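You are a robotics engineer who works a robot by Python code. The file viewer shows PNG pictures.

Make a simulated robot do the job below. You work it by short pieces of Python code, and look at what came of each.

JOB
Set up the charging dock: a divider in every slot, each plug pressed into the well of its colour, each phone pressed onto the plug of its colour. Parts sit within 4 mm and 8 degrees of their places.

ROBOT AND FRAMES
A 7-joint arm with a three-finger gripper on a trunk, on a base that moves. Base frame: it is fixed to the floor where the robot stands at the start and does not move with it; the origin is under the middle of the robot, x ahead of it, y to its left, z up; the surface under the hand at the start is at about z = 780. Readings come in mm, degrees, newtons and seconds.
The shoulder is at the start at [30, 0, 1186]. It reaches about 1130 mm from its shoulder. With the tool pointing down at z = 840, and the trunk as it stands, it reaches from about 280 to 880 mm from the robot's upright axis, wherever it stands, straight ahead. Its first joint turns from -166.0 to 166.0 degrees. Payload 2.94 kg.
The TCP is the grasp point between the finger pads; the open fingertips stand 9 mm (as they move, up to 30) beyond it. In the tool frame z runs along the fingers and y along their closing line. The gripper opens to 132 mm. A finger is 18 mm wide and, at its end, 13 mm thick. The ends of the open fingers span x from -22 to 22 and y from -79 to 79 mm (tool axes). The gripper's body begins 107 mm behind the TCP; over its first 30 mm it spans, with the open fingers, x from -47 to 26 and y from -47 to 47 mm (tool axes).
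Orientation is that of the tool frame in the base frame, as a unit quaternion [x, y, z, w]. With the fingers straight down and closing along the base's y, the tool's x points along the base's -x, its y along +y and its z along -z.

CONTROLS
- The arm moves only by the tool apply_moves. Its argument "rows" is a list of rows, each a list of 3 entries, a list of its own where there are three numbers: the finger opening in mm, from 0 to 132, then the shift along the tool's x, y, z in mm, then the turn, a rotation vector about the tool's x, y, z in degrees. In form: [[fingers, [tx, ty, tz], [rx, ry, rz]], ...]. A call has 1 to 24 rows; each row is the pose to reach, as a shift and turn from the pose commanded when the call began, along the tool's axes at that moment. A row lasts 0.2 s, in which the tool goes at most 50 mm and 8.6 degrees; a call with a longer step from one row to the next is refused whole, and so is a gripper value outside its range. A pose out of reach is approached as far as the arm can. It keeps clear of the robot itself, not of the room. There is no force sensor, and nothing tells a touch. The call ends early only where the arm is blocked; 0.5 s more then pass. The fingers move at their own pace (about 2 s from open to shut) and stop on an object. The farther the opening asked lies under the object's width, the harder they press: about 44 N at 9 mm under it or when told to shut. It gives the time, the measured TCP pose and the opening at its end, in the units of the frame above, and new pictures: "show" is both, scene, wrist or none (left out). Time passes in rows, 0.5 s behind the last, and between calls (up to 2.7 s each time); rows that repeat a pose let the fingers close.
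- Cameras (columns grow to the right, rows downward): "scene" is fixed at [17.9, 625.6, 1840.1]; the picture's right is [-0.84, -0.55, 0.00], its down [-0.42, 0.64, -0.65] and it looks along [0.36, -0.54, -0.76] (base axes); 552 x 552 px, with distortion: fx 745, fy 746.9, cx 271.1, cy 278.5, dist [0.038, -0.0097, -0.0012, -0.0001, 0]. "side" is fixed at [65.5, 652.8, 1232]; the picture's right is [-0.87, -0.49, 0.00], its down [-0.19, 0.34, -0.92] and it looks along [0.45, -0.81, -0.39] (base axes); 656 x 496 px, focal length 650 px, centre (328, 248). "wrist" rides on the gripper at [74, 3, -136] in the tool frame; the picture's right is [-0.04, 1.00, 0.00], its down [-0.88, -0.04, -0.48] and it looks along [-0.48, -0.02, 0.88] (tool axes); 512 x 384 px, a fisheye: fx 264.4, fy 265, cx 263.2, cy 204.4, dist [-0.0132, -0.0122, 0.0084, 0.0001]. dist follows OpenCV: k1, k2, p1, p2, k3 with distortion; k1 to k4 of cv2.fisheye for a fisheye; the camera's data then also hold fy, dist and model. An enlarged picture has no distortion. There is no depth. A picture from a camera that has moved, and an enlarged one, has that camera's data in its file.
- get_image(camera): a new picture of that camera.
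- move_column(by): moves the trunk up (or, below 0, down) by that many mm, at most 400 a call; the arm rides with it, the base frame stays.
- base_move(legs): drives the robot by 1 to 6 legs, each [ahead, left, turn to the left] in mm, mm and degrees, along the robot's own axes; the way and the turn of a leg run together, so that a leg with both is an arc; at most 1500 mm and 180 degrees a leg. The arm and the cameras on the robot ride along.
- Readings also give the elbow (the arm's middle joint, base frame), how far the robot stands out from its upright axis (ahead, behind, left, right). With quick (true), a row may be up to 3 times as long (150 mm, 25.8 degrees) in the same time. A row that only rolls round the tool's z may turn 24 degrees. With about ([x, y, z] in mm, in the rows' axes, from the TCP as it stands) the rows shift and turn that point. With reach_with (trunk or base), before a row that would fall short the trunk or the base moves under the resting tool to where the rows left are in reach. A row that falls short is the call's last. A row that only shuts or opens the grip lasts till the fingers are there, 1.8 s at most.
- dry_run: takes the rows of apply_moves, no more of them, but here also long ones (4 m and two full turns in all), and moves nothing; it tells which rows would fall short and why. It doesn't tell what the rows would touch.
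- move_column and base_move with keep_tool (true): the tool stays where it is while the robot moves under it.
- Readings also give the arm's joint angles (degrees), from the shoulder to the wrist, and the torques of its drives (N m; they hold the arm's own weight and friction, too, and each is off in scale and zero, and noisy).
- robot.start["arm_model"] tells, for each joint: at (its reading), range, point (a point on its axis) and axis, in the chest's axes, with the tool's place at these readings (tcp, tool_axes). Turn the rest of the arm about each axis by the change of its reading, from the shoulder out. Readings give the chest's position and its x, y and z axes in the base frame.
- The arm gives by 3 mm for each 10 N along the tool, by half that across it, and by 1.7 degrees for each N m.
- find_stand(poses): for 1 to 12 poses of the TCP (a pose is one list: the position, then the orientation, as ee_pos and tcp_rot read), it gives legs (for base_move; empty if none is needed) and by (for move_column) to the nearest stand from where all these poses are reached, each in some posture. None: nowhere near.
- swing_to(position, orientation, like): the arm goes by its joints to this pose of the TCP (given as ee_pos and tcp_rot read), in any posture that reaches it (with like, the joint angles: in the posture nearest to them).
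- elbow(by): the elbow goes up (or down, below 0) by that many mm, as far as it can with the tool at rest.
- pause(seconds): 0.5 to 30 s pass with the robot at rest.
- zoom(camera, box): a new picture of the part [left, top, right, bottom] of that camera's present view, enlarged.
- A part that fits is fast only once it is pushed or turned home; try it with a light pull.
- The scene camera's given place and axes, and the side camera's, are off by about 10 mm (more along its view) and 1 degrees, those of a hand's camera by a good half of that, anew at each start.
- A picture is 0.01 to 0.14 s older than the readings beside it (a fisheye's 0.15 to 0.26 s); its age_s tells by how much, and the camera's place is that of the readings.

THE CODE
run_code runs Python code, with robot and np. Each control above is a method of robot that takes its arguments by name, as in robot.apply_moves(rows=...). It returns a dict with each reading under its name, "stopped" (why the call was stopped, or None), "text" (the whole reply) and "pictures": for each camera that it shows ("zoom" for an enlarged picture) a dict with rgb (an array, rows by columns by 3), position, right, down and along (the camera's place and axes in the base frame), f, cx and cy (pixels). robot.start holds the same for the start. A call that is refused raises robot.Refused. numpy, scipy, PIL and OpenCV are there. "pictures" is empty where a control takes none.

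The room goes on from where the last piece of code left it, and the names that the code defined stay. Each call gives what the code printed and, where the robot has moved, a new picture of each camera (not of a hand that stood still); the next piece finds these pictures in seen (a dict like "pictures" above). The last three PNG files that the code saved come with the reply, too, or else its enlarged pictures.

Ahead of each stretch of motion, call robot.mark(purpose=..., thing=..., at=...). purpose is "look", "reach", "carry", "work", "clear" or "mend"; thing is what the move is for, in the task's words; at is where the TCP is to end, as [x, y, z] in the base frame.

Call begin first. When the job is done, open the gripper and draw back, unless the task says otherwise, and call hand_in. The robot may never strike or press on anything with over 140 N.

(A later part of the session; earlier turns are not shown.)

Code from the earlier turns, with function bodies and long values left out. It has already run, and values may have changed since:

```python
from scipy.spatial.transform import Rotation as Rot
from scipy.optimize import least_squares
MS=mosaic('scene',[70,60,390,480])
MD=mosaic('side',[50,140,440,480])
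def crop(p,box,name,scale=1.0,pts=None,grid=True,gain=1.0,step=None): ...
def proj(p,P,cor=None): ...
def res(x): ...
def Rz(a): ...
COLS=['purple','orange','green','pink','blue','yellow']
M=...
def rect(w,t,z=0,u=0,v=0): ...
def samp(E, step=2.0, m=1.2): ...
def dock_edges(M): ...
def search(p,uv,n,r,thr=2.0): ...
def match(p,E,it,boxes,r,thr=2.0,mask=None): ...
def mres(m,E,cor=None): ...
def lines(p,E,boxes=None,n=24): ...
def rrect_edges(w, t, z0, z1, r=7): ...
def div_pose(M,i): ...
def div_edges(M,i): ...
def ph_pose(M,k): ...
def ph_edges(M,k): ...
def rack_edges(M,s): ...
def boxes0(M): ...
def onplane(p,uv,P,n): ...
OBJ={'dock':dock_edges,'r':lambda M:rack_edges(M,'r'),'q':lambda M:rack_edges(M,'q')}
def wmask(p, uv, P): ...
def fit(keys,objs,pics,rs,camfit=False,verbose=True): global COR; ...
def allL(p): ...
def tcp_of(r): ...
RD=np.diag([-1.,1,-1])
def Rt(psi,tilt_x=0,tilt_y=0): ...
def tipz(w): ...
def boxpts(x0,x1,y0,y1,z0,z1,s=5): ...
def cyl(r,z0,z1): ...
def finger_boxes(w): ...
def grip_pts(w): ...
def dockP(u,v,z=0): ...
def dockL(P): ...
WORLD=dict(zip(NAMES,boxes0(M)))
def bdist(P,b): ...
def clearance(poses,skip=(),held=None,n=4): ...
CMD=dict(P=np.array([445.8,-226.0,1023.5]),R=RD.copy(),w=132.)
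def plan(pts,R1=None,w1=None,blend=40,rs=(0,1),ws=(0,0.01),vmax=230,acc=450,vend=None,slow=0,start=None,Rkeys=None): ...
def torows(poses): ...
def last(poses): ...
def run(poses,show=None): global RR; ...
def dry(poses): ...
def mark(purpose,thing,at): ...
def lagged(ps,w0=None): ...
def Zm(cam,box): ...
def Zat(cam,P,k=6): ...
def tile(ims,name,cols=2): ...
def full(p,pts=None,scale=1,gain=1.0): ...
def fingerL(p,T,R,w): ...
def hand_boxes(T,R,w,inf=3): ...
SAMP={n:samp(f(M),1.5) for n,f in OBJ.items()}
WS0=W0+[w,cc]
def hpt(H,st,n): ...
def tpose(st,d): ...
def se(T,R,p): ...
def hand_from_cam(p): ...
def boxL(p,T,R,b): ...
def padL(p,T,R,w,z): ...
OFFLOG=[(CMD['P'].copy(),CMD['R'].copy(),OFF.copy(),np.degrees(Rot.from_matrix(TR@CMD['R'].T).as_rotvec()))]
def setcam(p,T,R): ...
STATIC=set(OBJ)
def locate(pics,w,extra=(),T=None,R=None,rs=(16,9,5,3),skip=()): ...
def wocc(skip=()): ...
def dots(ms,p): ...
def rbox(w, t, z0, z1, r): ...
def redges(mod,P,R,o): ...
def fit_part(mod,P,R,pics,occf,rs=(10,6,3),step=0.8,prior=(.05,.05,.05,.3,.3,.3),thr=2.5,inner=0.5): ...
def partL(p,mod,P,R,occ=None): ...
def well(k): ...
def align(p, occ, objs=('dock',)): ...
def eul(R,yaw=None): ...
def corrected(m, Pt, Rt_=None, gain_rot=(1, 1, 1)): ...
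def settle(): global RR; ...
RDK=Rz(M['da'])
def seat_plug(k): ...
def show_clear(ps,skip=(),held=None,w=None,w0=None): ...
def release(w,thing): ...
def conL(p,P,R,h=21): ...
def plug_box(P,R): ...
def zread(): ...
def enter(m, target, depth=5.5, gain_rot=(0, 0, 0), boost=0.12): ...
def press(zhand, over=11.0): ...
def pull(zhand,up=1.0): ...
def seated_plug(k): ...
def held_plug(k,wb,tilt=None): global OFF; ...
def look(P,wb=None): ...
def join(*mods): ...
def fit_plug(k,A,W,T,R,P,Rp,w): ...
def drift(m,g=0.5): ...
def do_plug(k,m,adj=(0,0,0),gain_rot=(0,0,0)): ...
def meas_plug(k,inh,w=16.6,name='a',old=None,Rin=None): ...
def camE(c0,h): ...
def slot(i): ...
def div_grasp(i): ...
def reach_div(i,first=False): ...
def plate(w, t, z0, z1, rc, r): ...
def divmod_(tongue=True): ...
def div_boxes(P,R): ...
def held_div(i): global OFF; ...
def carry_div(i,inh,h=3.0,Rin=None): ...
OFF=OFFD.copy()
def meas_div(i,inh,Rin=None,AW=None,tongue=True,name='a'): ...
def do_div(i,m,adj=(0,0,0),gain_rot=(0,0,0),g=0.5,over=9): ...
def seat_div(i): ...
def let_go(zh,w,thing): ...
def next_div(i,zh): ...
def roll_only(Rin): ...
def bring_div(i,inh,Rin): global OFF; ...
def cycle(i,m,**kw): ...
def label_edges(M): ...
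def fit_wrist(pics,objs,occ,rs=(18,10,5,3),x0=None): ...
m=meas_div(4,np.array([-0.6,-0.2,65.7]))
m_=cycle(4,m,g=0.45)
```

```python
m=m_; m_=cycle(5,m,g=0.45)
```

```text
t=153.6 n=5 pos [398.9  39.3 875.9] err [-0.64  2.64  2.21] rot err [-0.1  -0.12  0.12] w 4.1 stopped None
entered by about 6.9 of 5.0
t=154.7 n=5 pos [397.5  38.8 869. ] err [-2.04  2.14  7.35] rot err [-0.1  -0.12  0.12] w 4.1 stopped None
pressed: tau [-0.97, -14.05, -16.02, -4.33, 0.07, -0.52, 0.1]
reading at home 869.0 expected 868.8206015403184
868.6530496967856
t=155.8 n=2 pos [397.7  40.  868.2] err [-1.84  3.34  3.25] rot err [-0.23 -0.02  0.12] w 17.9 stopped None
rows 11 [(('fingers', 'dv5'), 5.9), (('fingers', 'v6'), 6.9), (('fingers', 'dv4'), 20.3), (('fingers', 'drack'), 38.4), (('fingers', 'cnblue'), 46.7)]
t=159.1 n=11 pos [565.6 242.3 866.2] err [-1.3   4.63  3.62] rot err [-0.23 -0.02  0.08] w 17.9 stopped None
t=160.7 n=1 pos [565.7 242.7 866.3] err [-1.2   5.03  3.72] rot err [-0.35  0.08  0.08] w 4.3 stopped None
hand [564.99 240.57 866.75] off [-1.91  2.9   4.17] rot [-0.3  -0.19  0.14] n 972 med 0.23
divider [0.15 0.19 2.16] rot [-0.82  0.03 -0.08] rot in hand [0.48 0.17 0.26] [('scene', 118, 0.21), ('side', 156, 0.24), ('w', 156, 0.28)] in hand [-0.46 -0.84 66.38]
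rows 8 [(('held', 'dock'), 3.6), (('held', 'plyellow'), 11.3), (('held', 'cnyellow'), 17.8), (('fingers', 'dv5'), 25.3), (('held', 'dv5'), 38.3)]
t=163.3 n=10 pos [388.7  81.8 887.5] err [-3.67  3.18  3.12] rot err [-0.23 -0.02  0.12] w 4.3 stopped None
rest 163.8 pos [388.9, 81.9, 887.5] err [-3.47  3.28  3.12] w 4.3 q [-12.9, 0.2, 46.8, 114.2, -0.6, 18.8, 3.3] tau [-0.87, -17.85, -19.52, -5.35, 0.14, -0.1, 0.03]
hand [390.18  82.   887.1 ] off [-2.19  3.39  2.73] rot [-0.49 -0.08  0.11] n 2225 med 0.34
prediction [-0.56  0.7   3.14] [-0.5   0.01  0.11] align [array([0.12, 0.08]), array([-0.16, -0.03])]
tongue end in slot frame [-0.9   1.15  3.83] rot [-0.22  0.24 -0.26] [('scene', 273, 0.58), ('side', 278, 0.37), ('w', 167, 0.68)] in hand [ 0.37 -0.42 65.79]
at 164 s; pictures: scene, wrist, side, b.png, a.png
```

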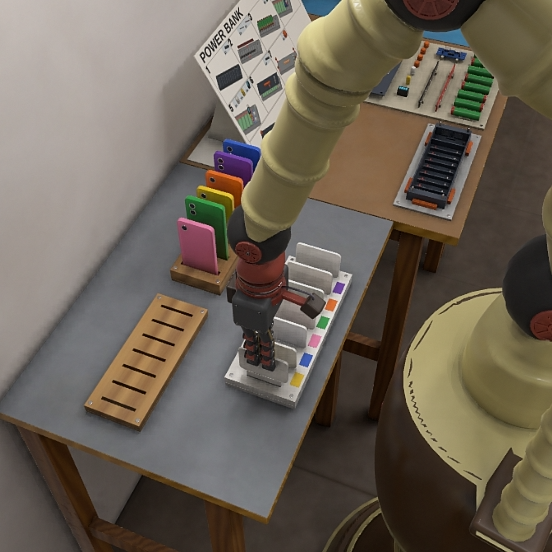

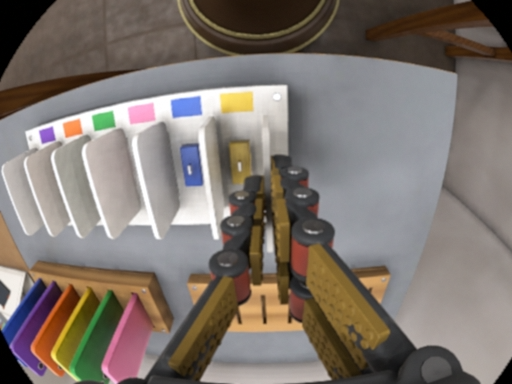

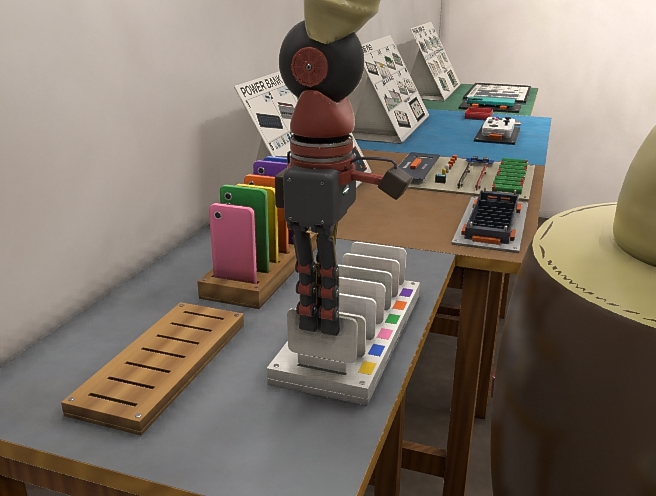

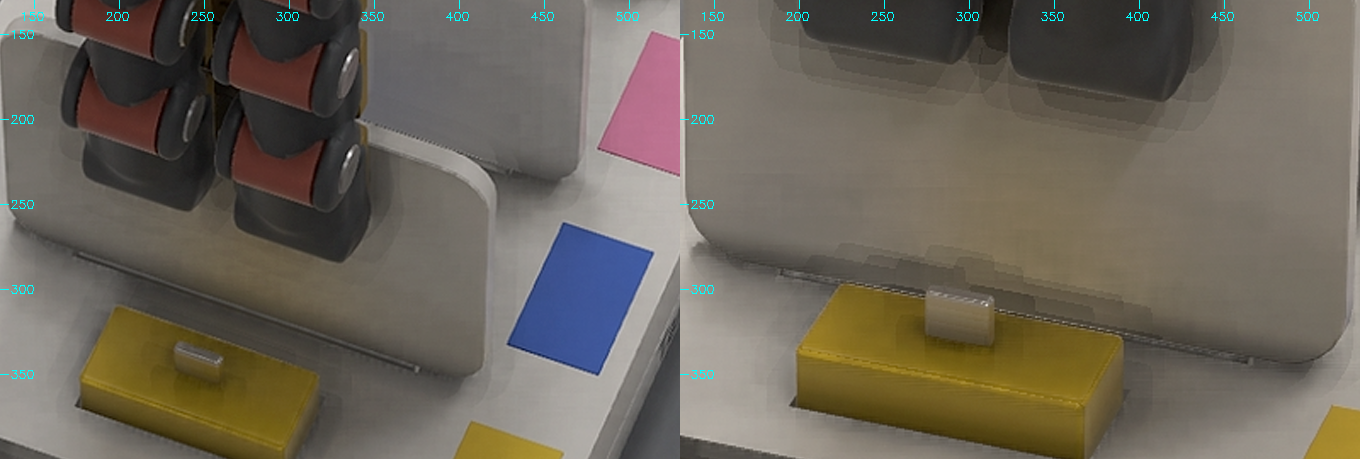

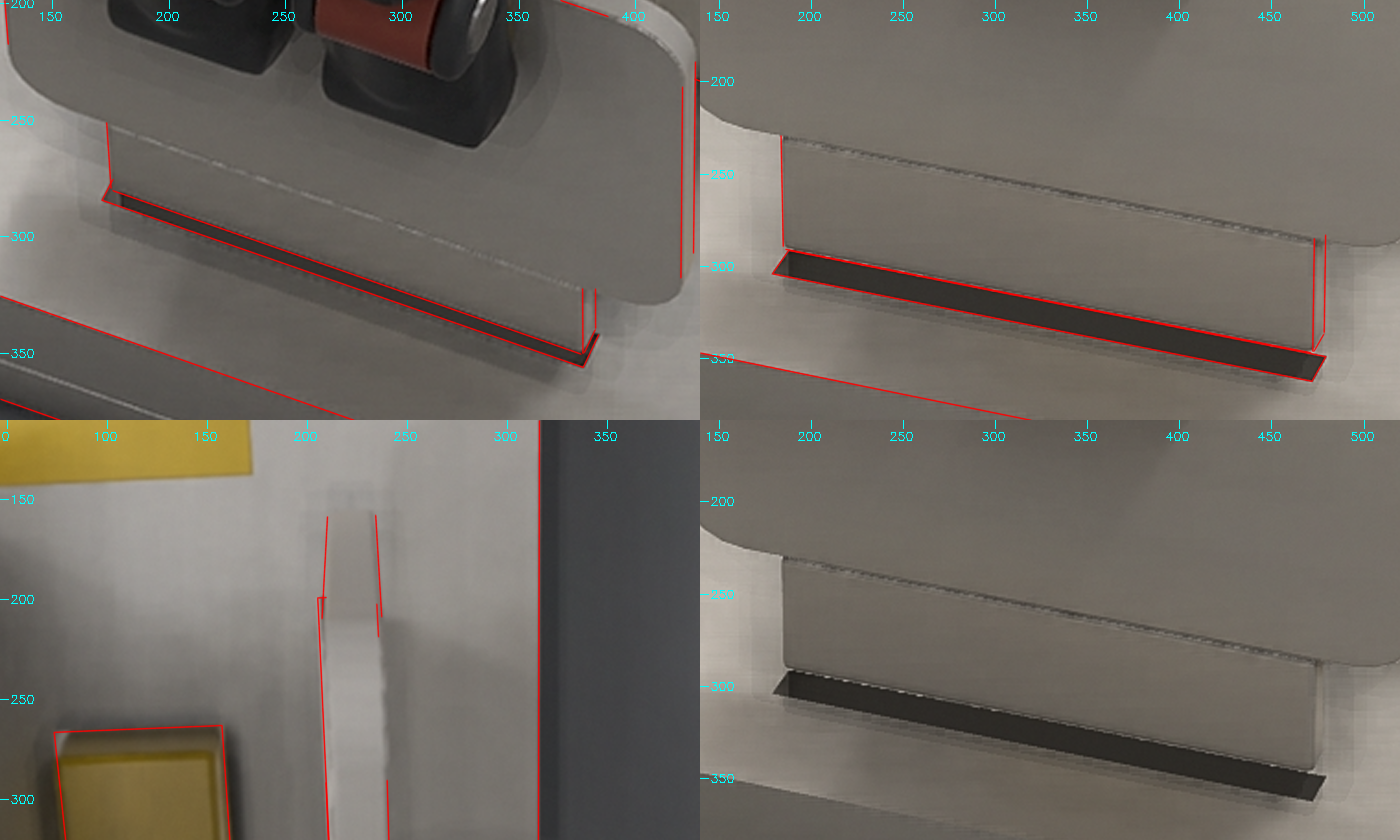

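```python
OFFM=np.array([-1.5,2.6,0])
m=m_; zh=cycle(6,m,g=0.4,adj=(0,-0.1,0))
```

```text
t=165.1 n=5 pos [389.   80.2 878.1] err [-4.17  2.14  2.56] rot err [-0.23 -0.02  0.12] w 4.3 stopped None
entered by about 5.6 of 5.0
t=166.3 n=5 pos [389.9  80.5 869.9] err [-3.27  2.44  7.63] rot err [-0.24  0.09  0.12] w 4.3 stopped None
pressed: tau [0.34, -14.34, -16.12, -4.38, -0.03, -0.58, 0.04]
reading at home 869.9 expected 869.6683698718695
869.2720045392823
at 166 s; pictures: scene, wrist, side, b.png
```

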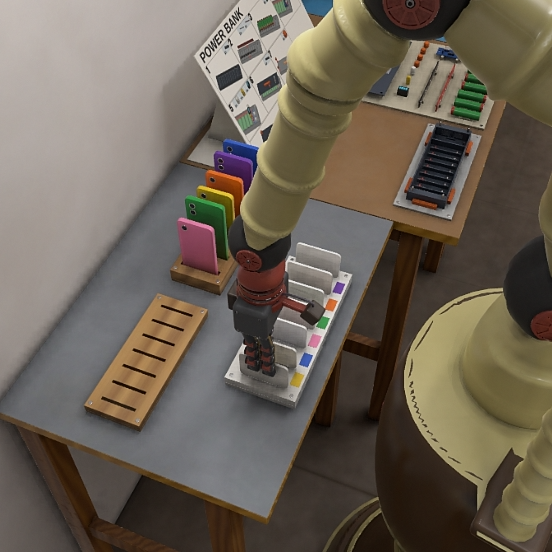

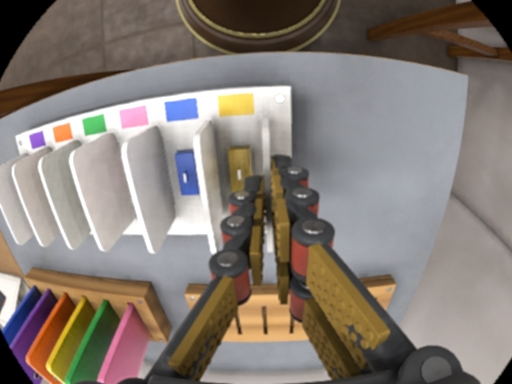

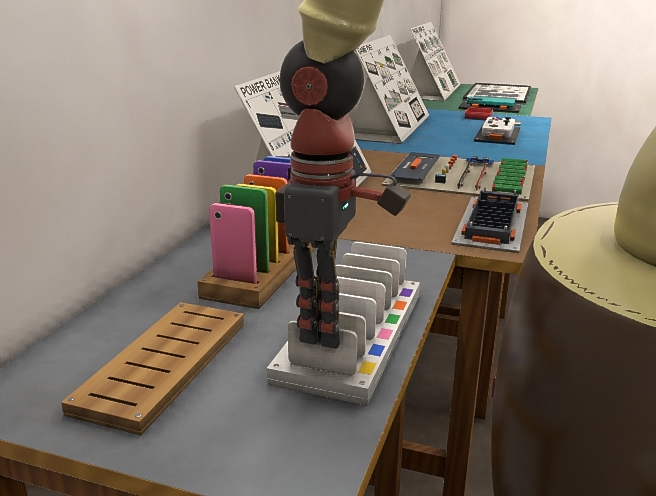

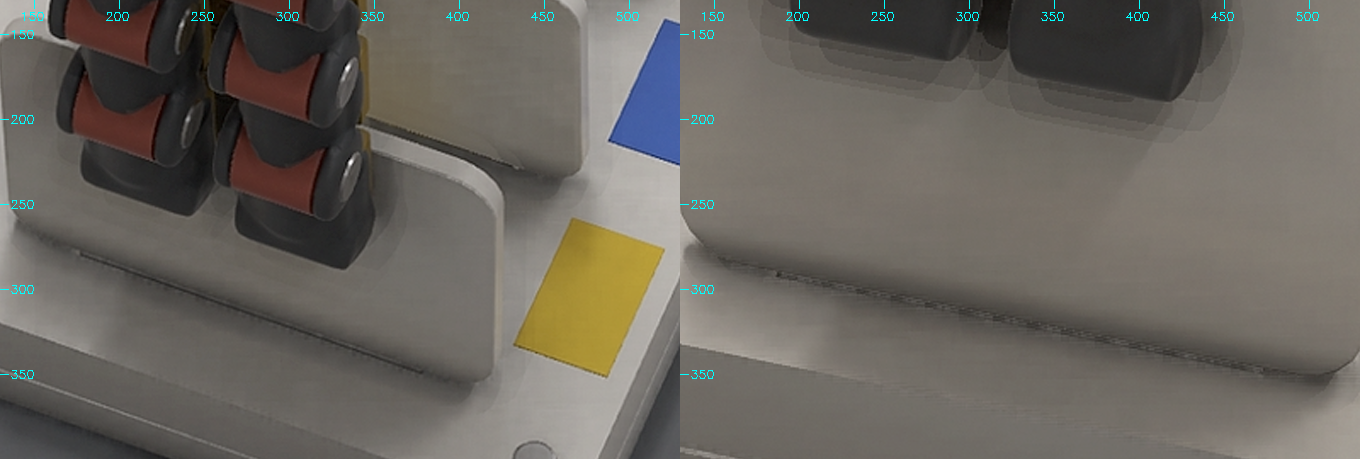

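```python
OFFG=np.array([-1.0,1.7,3.0])
def ph_grasp(k):
    cc_,_=ph_pose(M,k); return cc_+[0,0,M[k+'H']-24+28.2]
let_go(zh+0.3,20,'divider'); seat_div(6)
k='purple'; G=ph_grasp(k); R=Rt(M['qa'])
ps=plan([CMD['P']+[0,0,50],dockP(105,-70,200)-OFFG,G-OFFG+[0,0,55],G-OFFG],R,20,blend=[30,80,30],vend=45,slow=14)
show_clear(ps,skip=('table',),w0=20)
```

```text
t=167.4 n=2 pos [390.4  80.  869.6] err [-2.77  1.94  4.03] rot err [-0.13  0.22  0.12] w 20.0 stopped None
rows 14 [(('fingers', 'phblue'), 2.8), (('fingers', 'phpurple'), 5.7), (('fingers', 'dv6'), 8.0), (('fingers', 'phorange'), 9.3), (('fingers', 'dv5'), 15.4)]
at 167 s; pictures: scene, wrist, side
```

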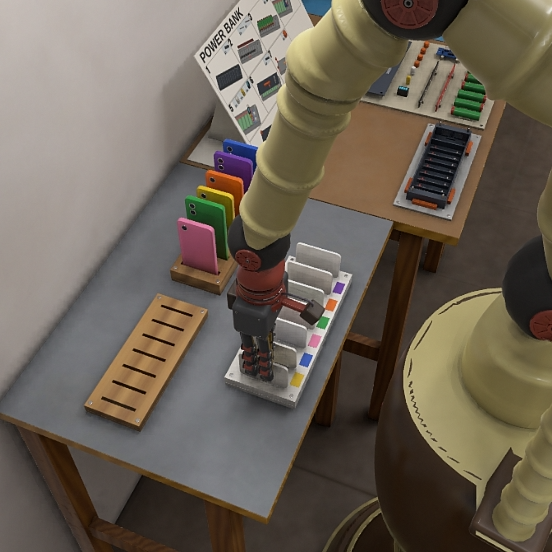

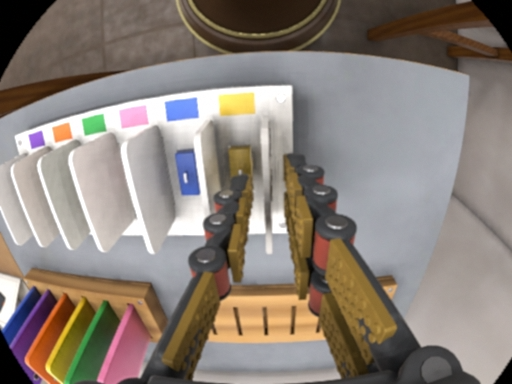

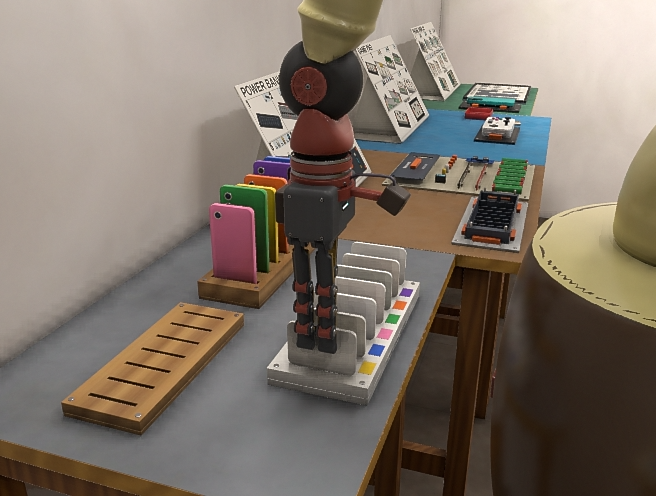

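```python
mark('reach','purple phone',G)
r=run(ps)
if np.abs(np.array(r['ee_pos'])-G).max()<3.5: run([(CMD['P'],CMD['R'],0)])
DEPTH=25.0   # how far a phone stands in the rack, to be measured
def ph_len(k): return M[k+'H']+DEPTH
def phmod(k,bottom=True):
    pl=plate(round(M[k+'W']+0.2),8.5,0,ph_len(k),10,0.6); A=pl[0]
    if not bottom: A=A[~((A[:,0,2]<1)&(A[:,1,2]<1))]
    return A,pl[1]
def ph_box(k,P,R): return (P+R[:,2]*ph_len(k)/2,R,[M[k+'W']/2,4.25,ph_len(k)/2])
def held_phone(k):
    global OFF
    OFF=OFFG.copy(); STATIC.discard('ph'+k); WORLD.pop('ph'+k,None)
    cc_,Rr=ph_pose(M,k); P=cc_-[0,0,DEPTH]
    A=[Zat(c_,cc_+[0,0,z]) for c_ in ('scene','side') for z in (30,110)]
    W=[Zm('wrist',b) for b in [[215,70,330,185],[300,60,430,220],[110,60,250,220],[300,0,470,100],[400,60,512,250]]]
    T,R=locate(W,9,extra=[ph_box(k,P,Rr)],rs=(18,10,5,3))
    P,Rp,info,ms=fit_part(phmod(k,False),P,Rr,A+[W[0]],lambda P,Rp:wocc()+[ph_box(k,P,Rp)]+hand_boxes(T,R,9,0.5),rs=(6,4,3),prior=(.05,.05,.05,2,2,2),step=1.5)
    inh=(P-T)@R; Rin=R.T@Rp; print('phone',(P-cc_)@RDK,'rot',eul(Rp),'rot in hand',Rot.from_matrix(Rin@RD).as_rotvec(degrees=True),info,'in hand',inh)
    tile([full(p,partL(p,phmod(k,False),P,Rp,[ph_box(k,P,Rp)]),gain=1.3) for p in [A[1],A[3],W[0]]],'a'); return inh,Rin
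inh,Rin=held_phone(k)
```

```text
t=171.4 n=14 pos [ 646.6 -215.6  951.2] err [-1.14  1.93  1.97] rot err [0.  0.  0.1] w 20.0 stopped None
t=172.6 n=1 pos [ 644.8 -216.8  950.6] err [-2.94  0.73  1.37] rot err [-0.01  0.11  0.1 ] w 8.3 stopped None
hand [ 646.16 -216.4   950.31] off [-1.59  1.14  1.08] rot [-0.19  0.08  0.05] n 3953 med 0.33
phone [  0.07   0.28 -24.69] rot [ 0.44 -0.04  0.11] rot in hand [-0.61 -0.14 -0.04] [('scene', 199, 0.09), ('scene', 189, 0.1), ('side', 138, 0.15), ('side', 127, 0.09), ('w', 185, 0.27)] in hand [ -1.06   1.24 166.02]
at 173 s; pictures: scene, wrist, side, a.png
```

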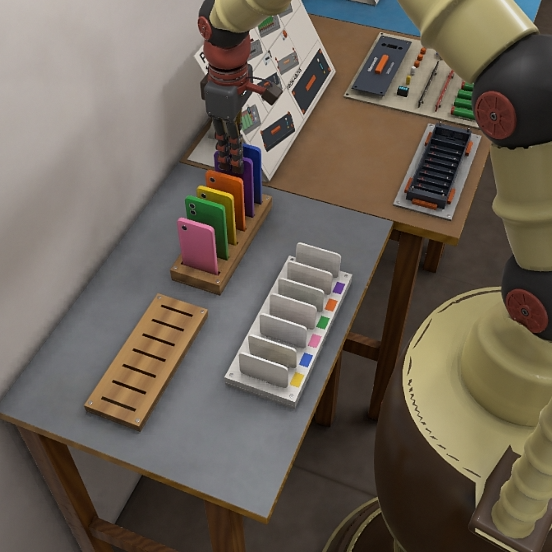

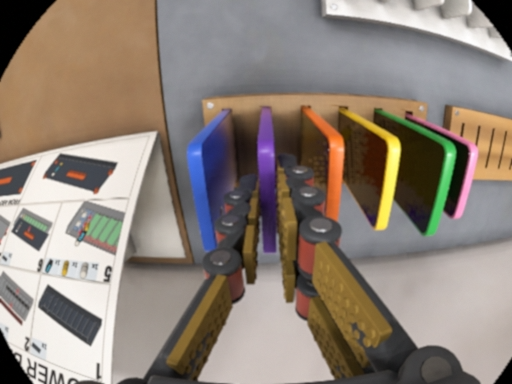

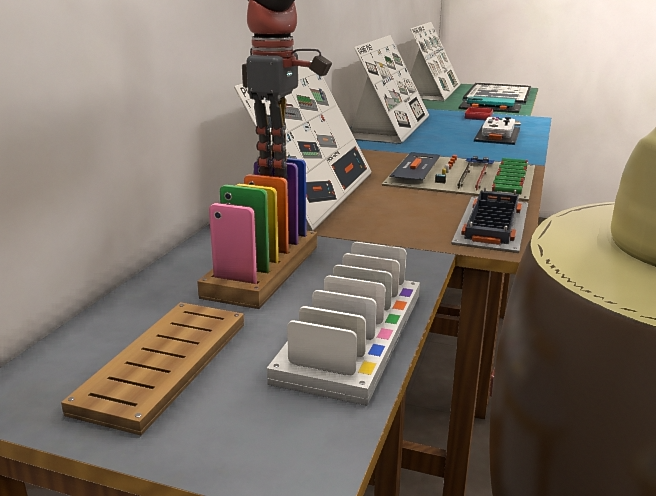

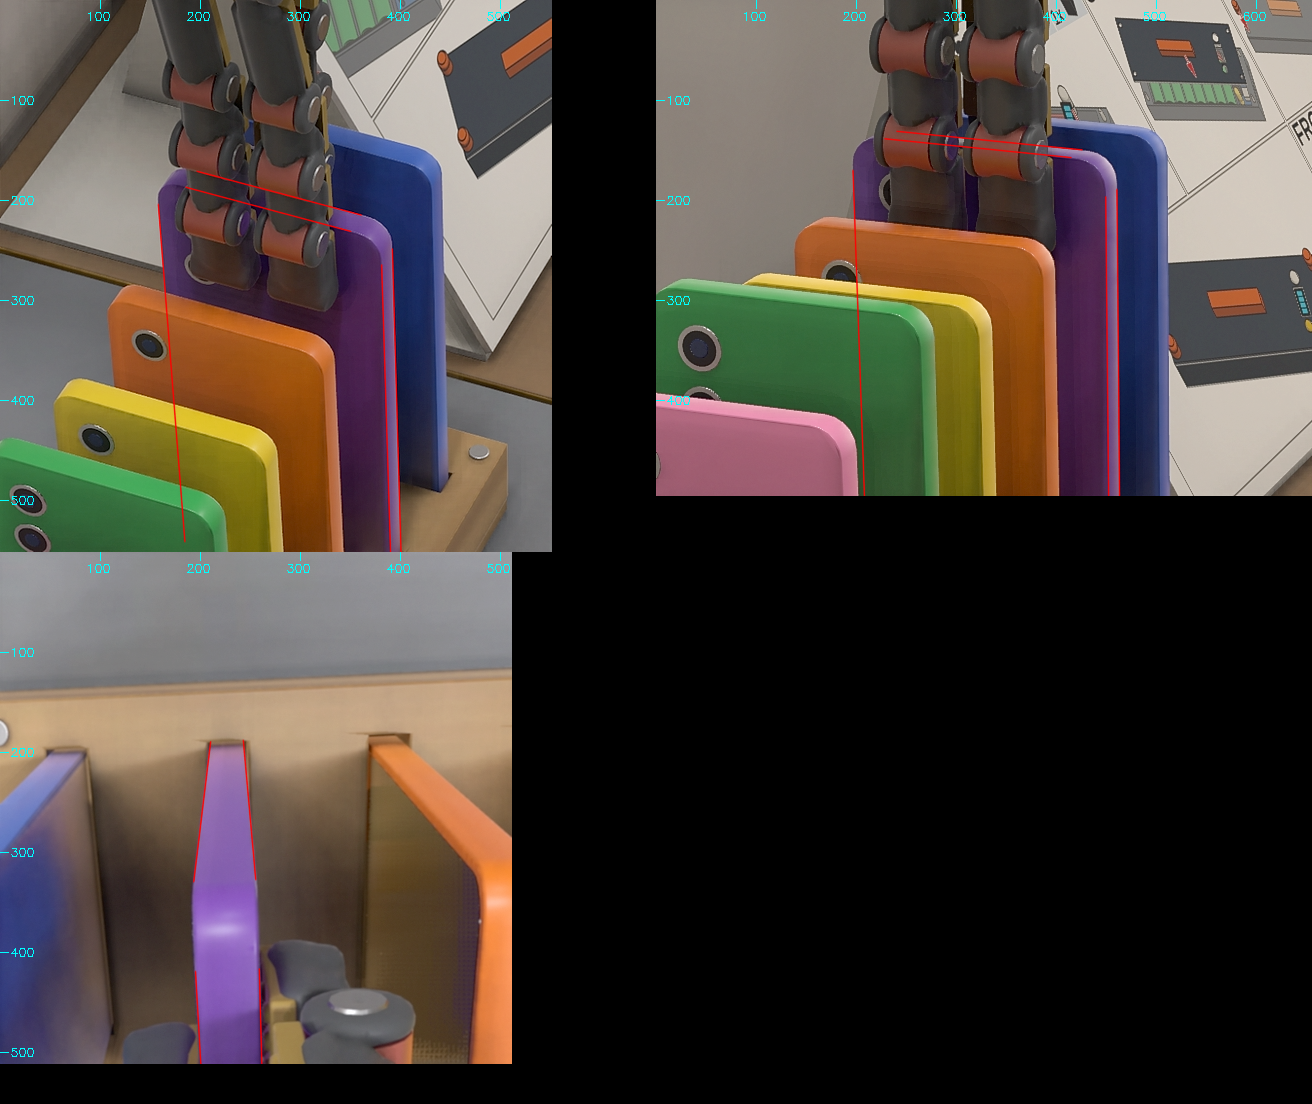

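```python
def ph_held(k,inh): return boxpts(inh[0]-M[k+'W']/2,inh[0]+M[k+'W']/2,inh[1]-4.5,inh[1]+4.5,inh[2]-ph_len(k),inh[2]+1,s=6)
OFFD=np.array([-1.4,2.1,2.0]); R=Rt(M['da']); inh=np.array([-0.8,0.8,166.0])
vb=(COLS.index(k)-2.5)*42; l0=dockL(CMD['P']+OFFG); zt_=70+inh[2]
way=[CMD['P']+[0,0,62],dockP(108,l0[1],zt_+8)-OFFD,dockP(0,vb,70)-R@inh-OFFD]
ps=plan(way,R,blend=[30,35],vend=50,slow=5,vmax=200)
show_clear(ps[2:],skip=('table',),held=ph_held(k,inh),w=9)
mark('carry','purple phone',well(k)+[0,0,8]-R@inh)
r=run(ps); settle(); OFF=OFFD.copy()
A=[Zat(c_,well(k)+[0,0,z]) for c_ in ('scene','side') for z in (80,180)]
W=[Zm('wrist',b) for b in [[215,70,330,185],[290,60,400,200],[140,60,250,200],[360,70,480,220],[320,200,470,320],[130,200,250,320]]]
tile([full(p,gain=1.3) for p in [A[0],A[2],W[0],W[1]]],'a')
```

```text
rows 8 [(('held', 'dv0'), 13.1), (('held', 'dv1'), 19.2), (('held', 'phorange'), 27.0), (('held', 'phblue'), 31.8), (('held', 'prack'), 52.8)]
t=175.6 n=10 pos [ 428.1 -149.  1041. ] err [-4.17  1.52  4.01] rot err [-0.01  0.11  0.12] w 8.3 stopped None
rest 176.1 pos [428.2, -149.1, 1040.9] err [-4.07  1.42  3.91] w 8.3 q [20.6, -6.7, 34.5, 110.1, 0.0, 41.9, -30.9] tau [-0.35, -17.1, -21.58, -9.81, 0.08, -0.04, 0.07]
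at 176 s; pictures: scene, wrist, side, a.png
```

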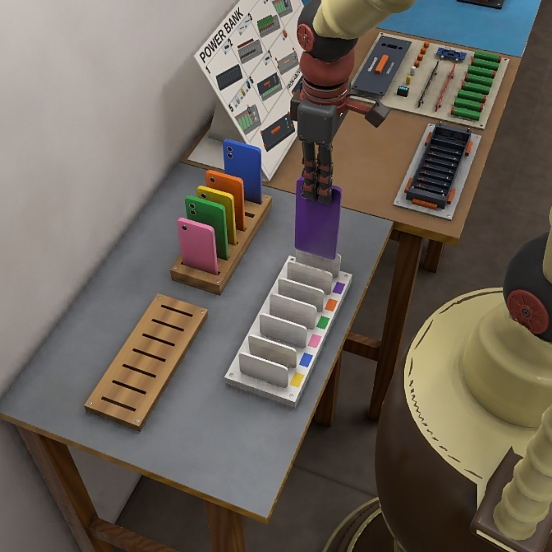

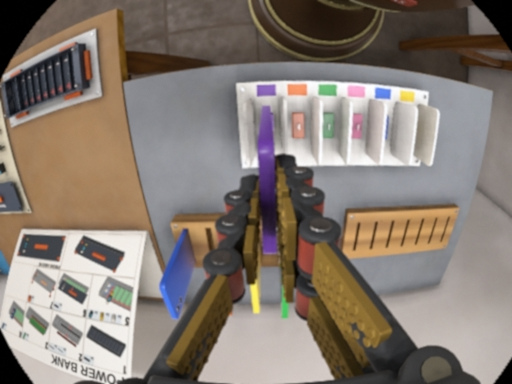

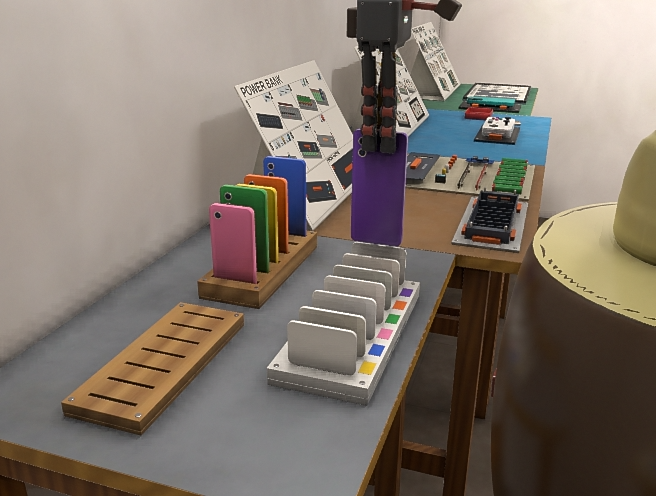

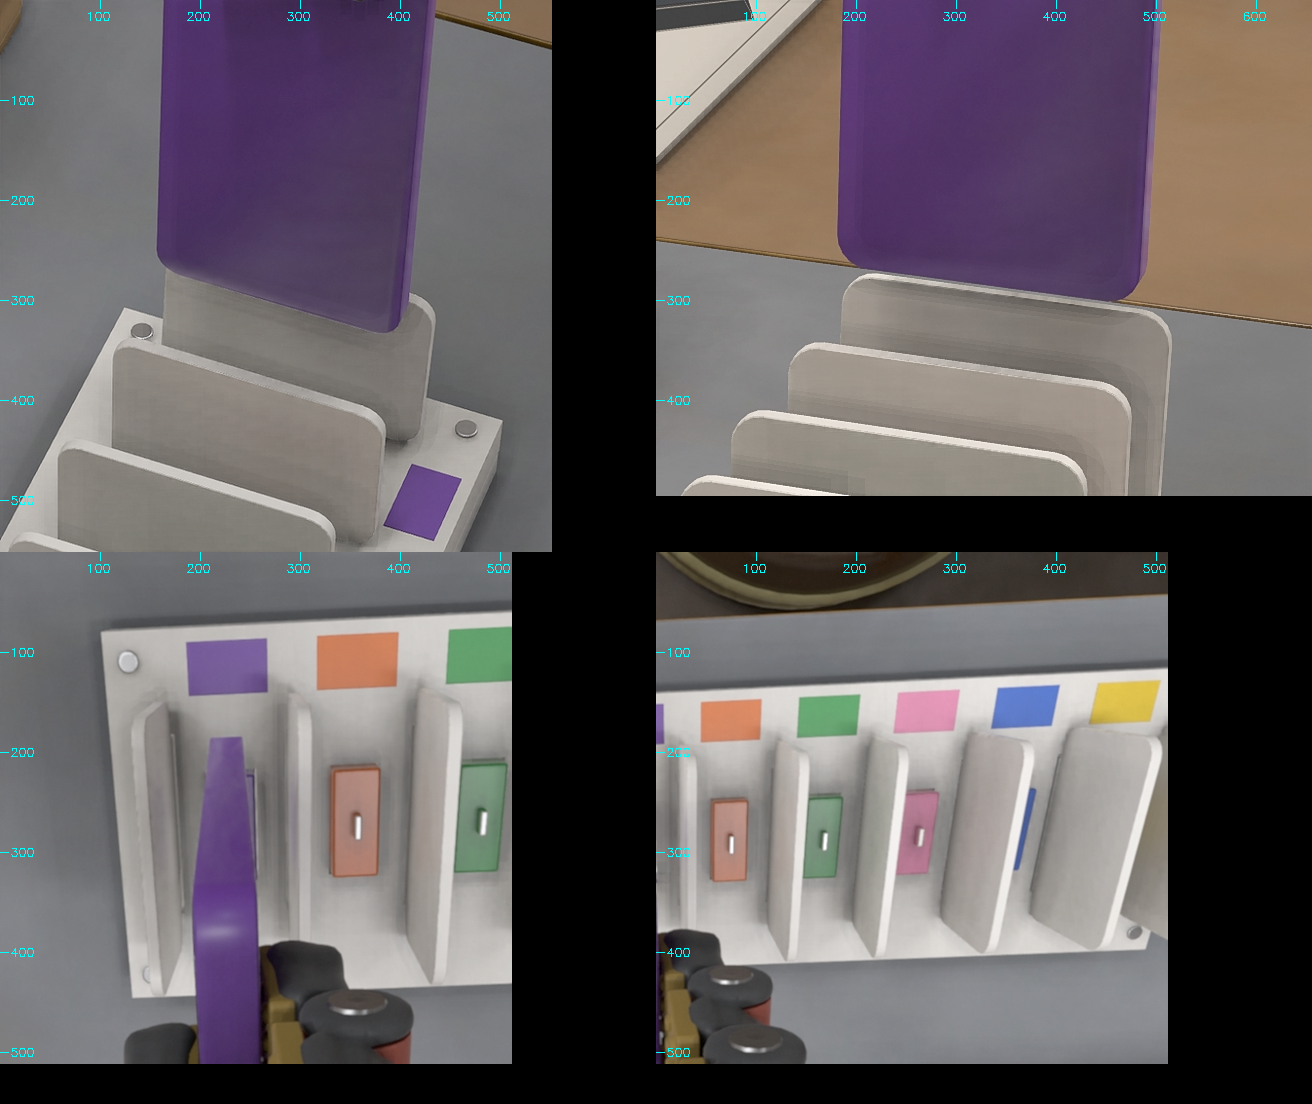

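```python
def meas_phone(k,inh,Rin=None,AW=None,bottom=True,zs=(70,170),name='a'):
    Rin=RD if Rin is None else Rin; tgt=well(k)+[0,0,8]
    A,W=AW or ([Zat(c_,well(k)+[0,0,z]) for c_ in ('scene','side') for z in zs],[Zm('wrist',b) for b in [[215,70,330,185],[290,60,400,200],[140,60,250,200],[360,70,480,220],[30,70,160,220],[320,200,470,320],[100,200,240,320]]])
    T=CMD['P']+OFF; R=CMD['R']; P=T+R@inh; Rp=R@Rin
    b=ph_box(k,P,Rp); big=[(b[0],b[1],np.array(b[2])+3)]
    T,R=locate(W,8.5,extra=big,rs=(20,12,6,3)); P=T+R@inh; Rp=R@Rin
    print('prediction',(P-tgt)@RDK,eul(Rp))
    occf=lambda P,Rp:wocc()+[ph_box(k,P,Rp)]+hand_boxes(T,R,9,0.5); mod=phmod(k,bottom)
    P,Rp,info,ms=fit_part(mod,P,Rp,A+[W[0]],occf,rs=(9,5),prior=(.05,.05,.05,10,10,10),inner=0.3,step=1.2)
    P,Rp,info,ms=fit_part(mod,P,Rp,A+[W[0]],occf,rs=(3,2.5),prior=(.05,.05,.05,1,1,1),inner=0.3,step=1.2)
    Rin=R.T@Rp
    print('phone end from plug top',(P-tgt)@RDK,'rot',eul(Rp),info,'in hand',(P-T)@R,Rot.from_matrix(Rin@RD).as_rotvec(degrees=True))
    mod=phmod(k); occ=occf(P,Rp); ims=[]
    for p in (A[0],A[2]): ims.append(crop(p,[120,100,550,490],None,1.5,gain=1.2,pts=partL(p,mod,P,Rp,occ)+lines(p,dock_edges(M),occ)))
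    u=proj(W[0],P+Rp@[-35,0,20]); box=[u[0]-107,u[1]-80,u[0]+107,u[1]+115]
    ims.append(crop(W[0],box,None,3,pts=partL(W[0],mod,P,Rp,occ)+lines(W[0],label_edges(M),occ)+lines(W[0],dock_edges(M),[ph_box(k,P,Rp)]))); ims.append(crop(W[0],box,None,3))
    tile(ims,name)
    return dict(P=P,Rp=Rp,T=T,R=R,A=A,W=W,inh=(P-T)@R,Rin=Rin)
OFF=np.array([-2.5,1.8,3.5])
m=meas_phone(k,inh,AW=(A,W),bottom=False)
for p,us in ((A[2],[(240,273.5),(420,296)]),(A[0],[(220,289),(350,326)])):
    for u in us: print((onplane(p,u,m['P']+m['Rp'][:,1]*4.1,m['Rp'][:,1])-m['P'])@m['Rp'])
```

```text
hand [ 429.86 -149.32 1040.23] off [-2.41  1.21  3.24] rot [-0.2  -0.    0.14] n 3364 med 0.39
prediction [-1.25 -1.27 63.23] [-0.19  0.03  0.14]
phone end from plug top [-1.4  -1.02 62.64] rot [ 0.3  -0.01  0.27] [('scene', 276, 0.19), ('scene', 352, 0.11), ('side', 153, 0.28), ('side', 255, 0.3), ('w', 250, 0.39)] in hand [ -0.65   1.05 166.59] [-0.5  -0.05 -0.12]
[22.25  4.1   1.  ]
[-22.38   4.1    1.36]
[17.18  4.1   0.26]
[-22.95   4.1    0.66]
at 176 s; pictures: a.png
```

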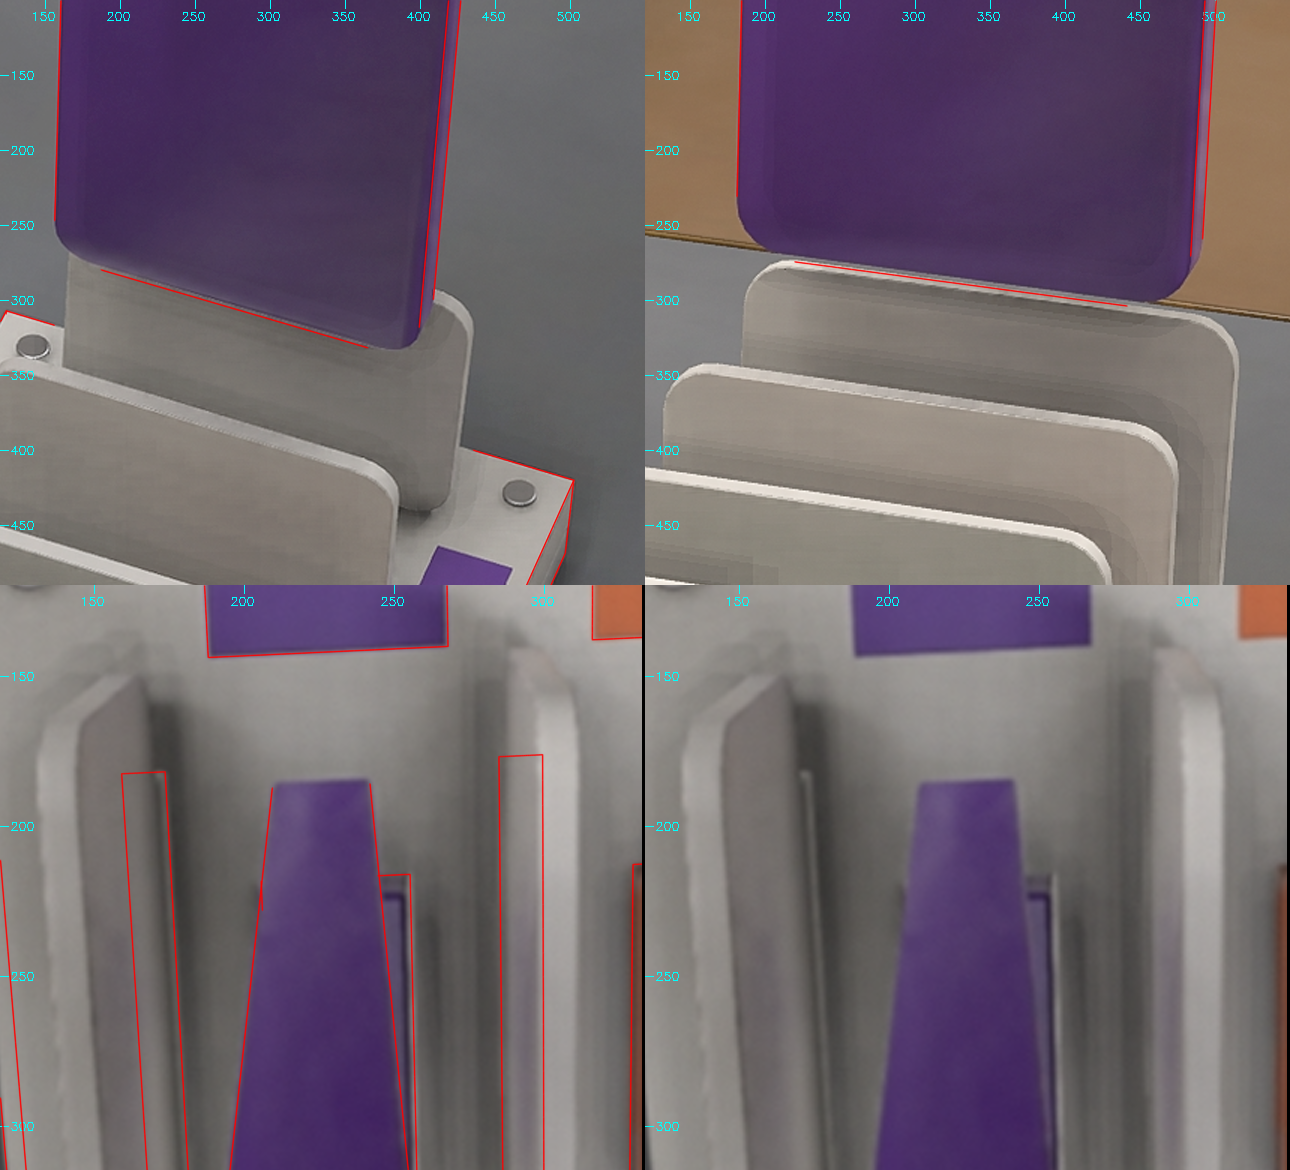

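```python
DEPTH=24.0; OFFM=np.array([-1.5,2.0,0])
m['P']=m['P']+m['Rp'][:,2]*1.0; inh=(m['P']-m['T'])@m['R']; Rin=m['Rin']
d=drift(m,0.7); mm=dict(m,P=m['P']+d,T=m['T']+d)
Pn,Rn=corrected(mm,well(k)+[0,0,8+9.8],gain_rot=(0,0,0))
ps=plan([Pn],Rn,vmax=120,vend=30,slow=4)
r=run(ps); settle(); OFF=np.array([-1.7,1.8,3.0])
m=meas_phone(k,inh,Rin)
```

```text
t=177.4 n=4 pos [ 430.3 -147.2  988. ] err [-2.53  2.62  4.85] rot err [-0.01  0.11  0.12] w 8.3 stopped None
rest 177.9 pos [429.8, -147.0, 987.7] err [-3.03  2.82  4.55] w 8.3 q [20.4, -2.9, 38.2, 109.7, 0.0, 34.9, -30.6] tau [-0.22, -18.06, -21.56, -8.91, 0.0, 0.07, -0.02]
hand [ 430.58 -147.57  986.3 ] off [-2.24  2.26  3.15] rot [-0.22 -0.07  0.13] n 2898 med 0.38
prediction [-0.21  0.48  9.71] [ 0.27 -0.07  0.26]
phone end from plug top [-0.09  0.45  9.89] rot [ 0.3  -0.02  0.23] [('scene', 339, 0.12), ('scene', 263, 0.13), ('side', 222, 0.26), ('side', 148, 0.25), ('w', 246, 0.38)] in hand [ -0.76   1.01 165.42] [-0.52  0.   -0.09]
at 178 s; pictures: scene, wrist, side, a.png
```

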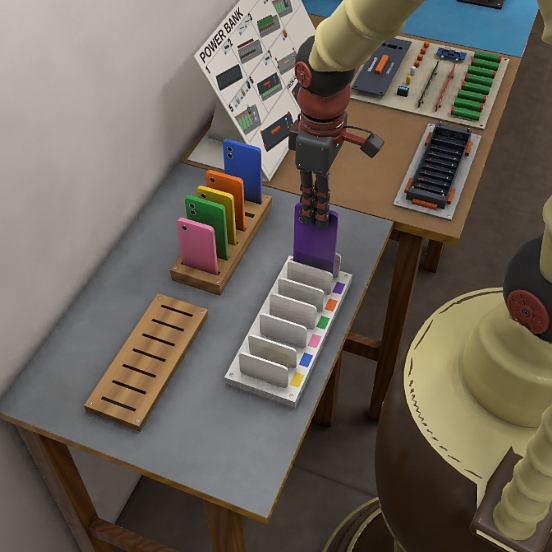

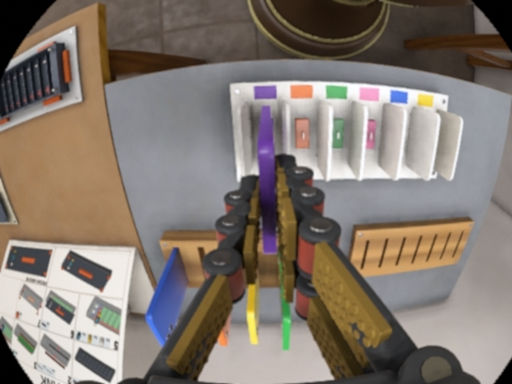

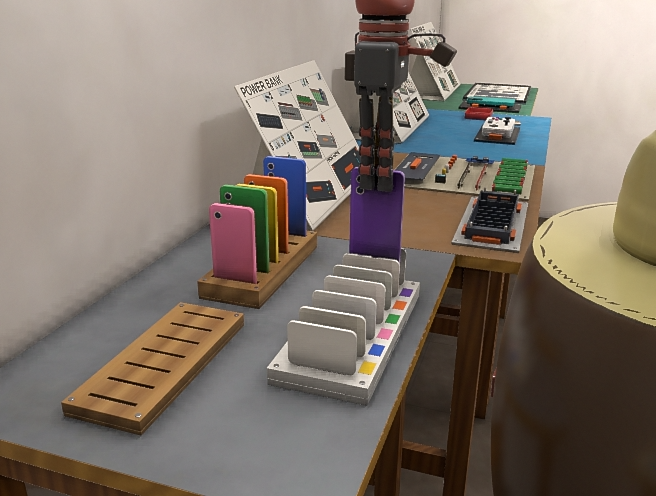

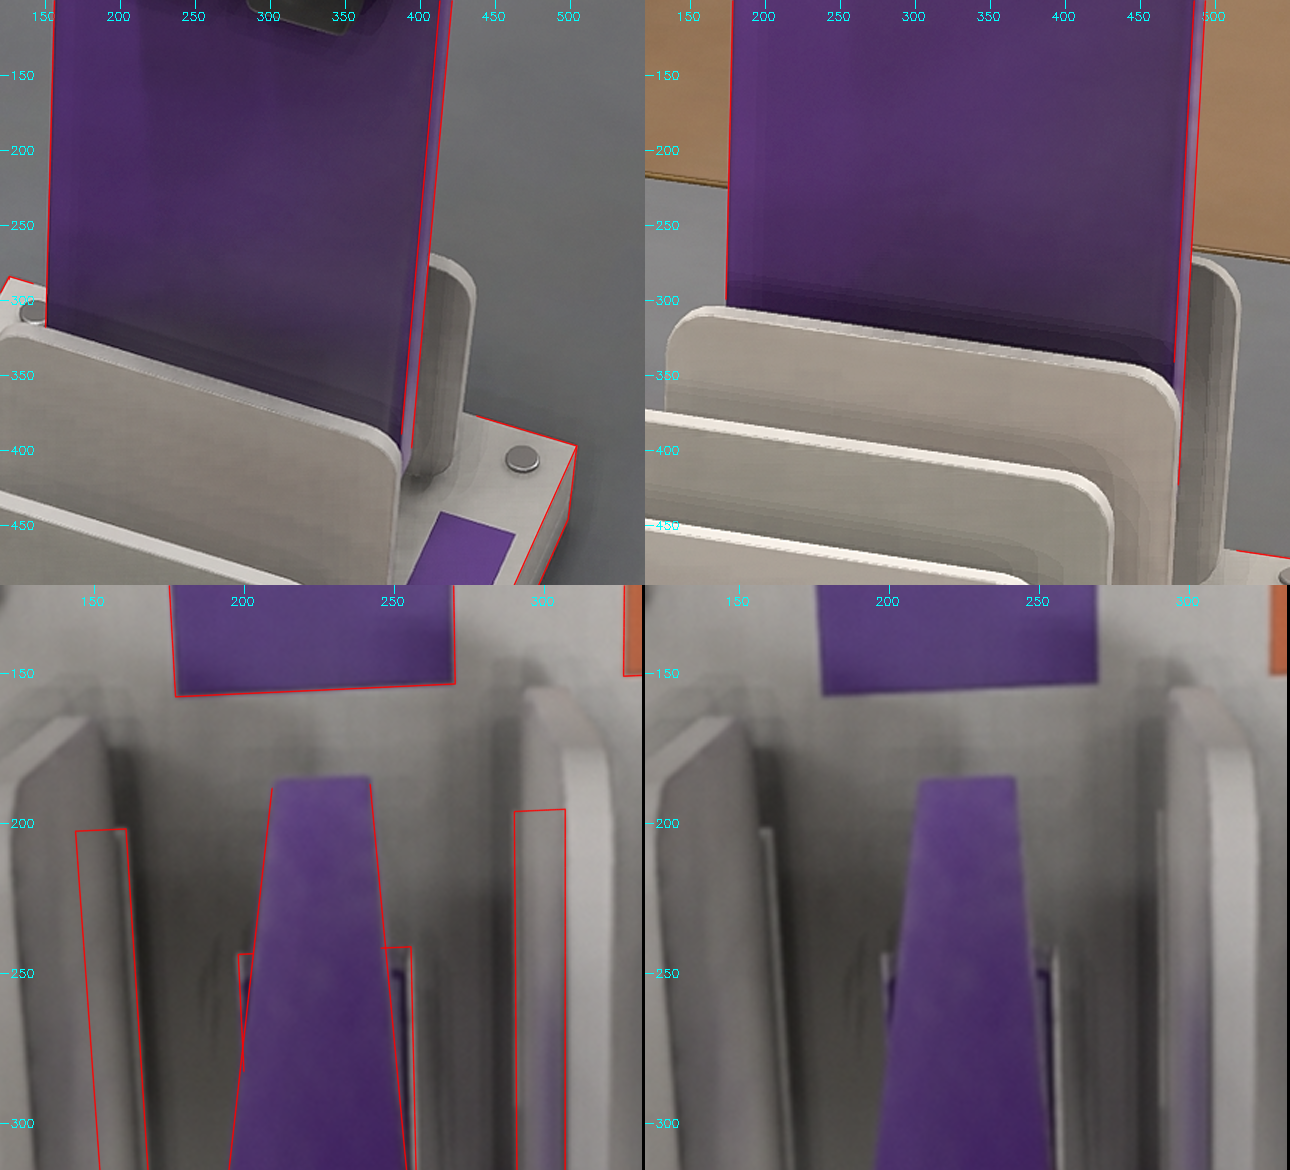

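```python
def ph_height(k,m,label=''):
    # phone pose from the fixed cameras only, starting from the last measurement and the change of the reading
    A=[Zat(c_,well(k)+[0,0,z]) for c_ in ('scene','side') for z in (60,150)]
    dz=zread()-m['zr']; P=m['P']+[0,0,dz]; T=m['T']+[0,0,dz]
    P,Rp,info,ms=fit_part(phmod(k,False),P,m['Rp'],A,lambda P,Rp:wocc()+[ph_box(k,P,Rp)]+hand_boxes(T,m['R'],9,1.5),rs=(9,5,3),prior=(.05,.05,.05,2,2,2),inner=0.3,step=1.0)
    print(label,'phone end from plug top',(P-well(k)-[0,0,8])@RDK,'rot',eul(Rp),info); return (P-well(k))[2]-8,A,P,Rp
def ph_enter(k,m,adj=(0,0,0),g=0.35,gain_rot=(0,0,0)):
    m['zr']=zread(); m2=dict(m); d=drift(m,g); m2['P']=m['P']+RDK@np.array(adj,float)+d; m2['T']=m['T']+d; tgt=well(k)+[0,0,8+6.4]
    zh=m['T'][2]-(m['P']-well(k))[2]+8
    mark('work',k+' phone',np.r_[(m2['T']+tgt-m2['P'])[:2],zh])
    enter(m2,tgt,boost=0,gain_rot=gain_rot,depth=5.0); return zh
OFFM=np.array([-1.7,2.1,0])
zh=ph_enter(k,m)
h,A,P,Rp=ph_height(k,m)
```

```text
t=179.1 n=5 pos [ 430.5 -148.9  977.5] err [-2.31  1.3   2.84] rot err [-0.01  0.11  0.12] w 8.3 stopped None
entered by about 6.7 of 5.0
 phone end from plug top [-0.05 -0.76  1.24] rot [ 0.06 -0.11  0.42] [('scene', 409, 0.17), ('scene', 347, 0.19), ('side', 249, 0.23), ('side', 213, 0.23)]
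at 179 s; pictures: scene, wrist, side, 615_zoom.png, 616_zoom.png, 617_zoom.png
```

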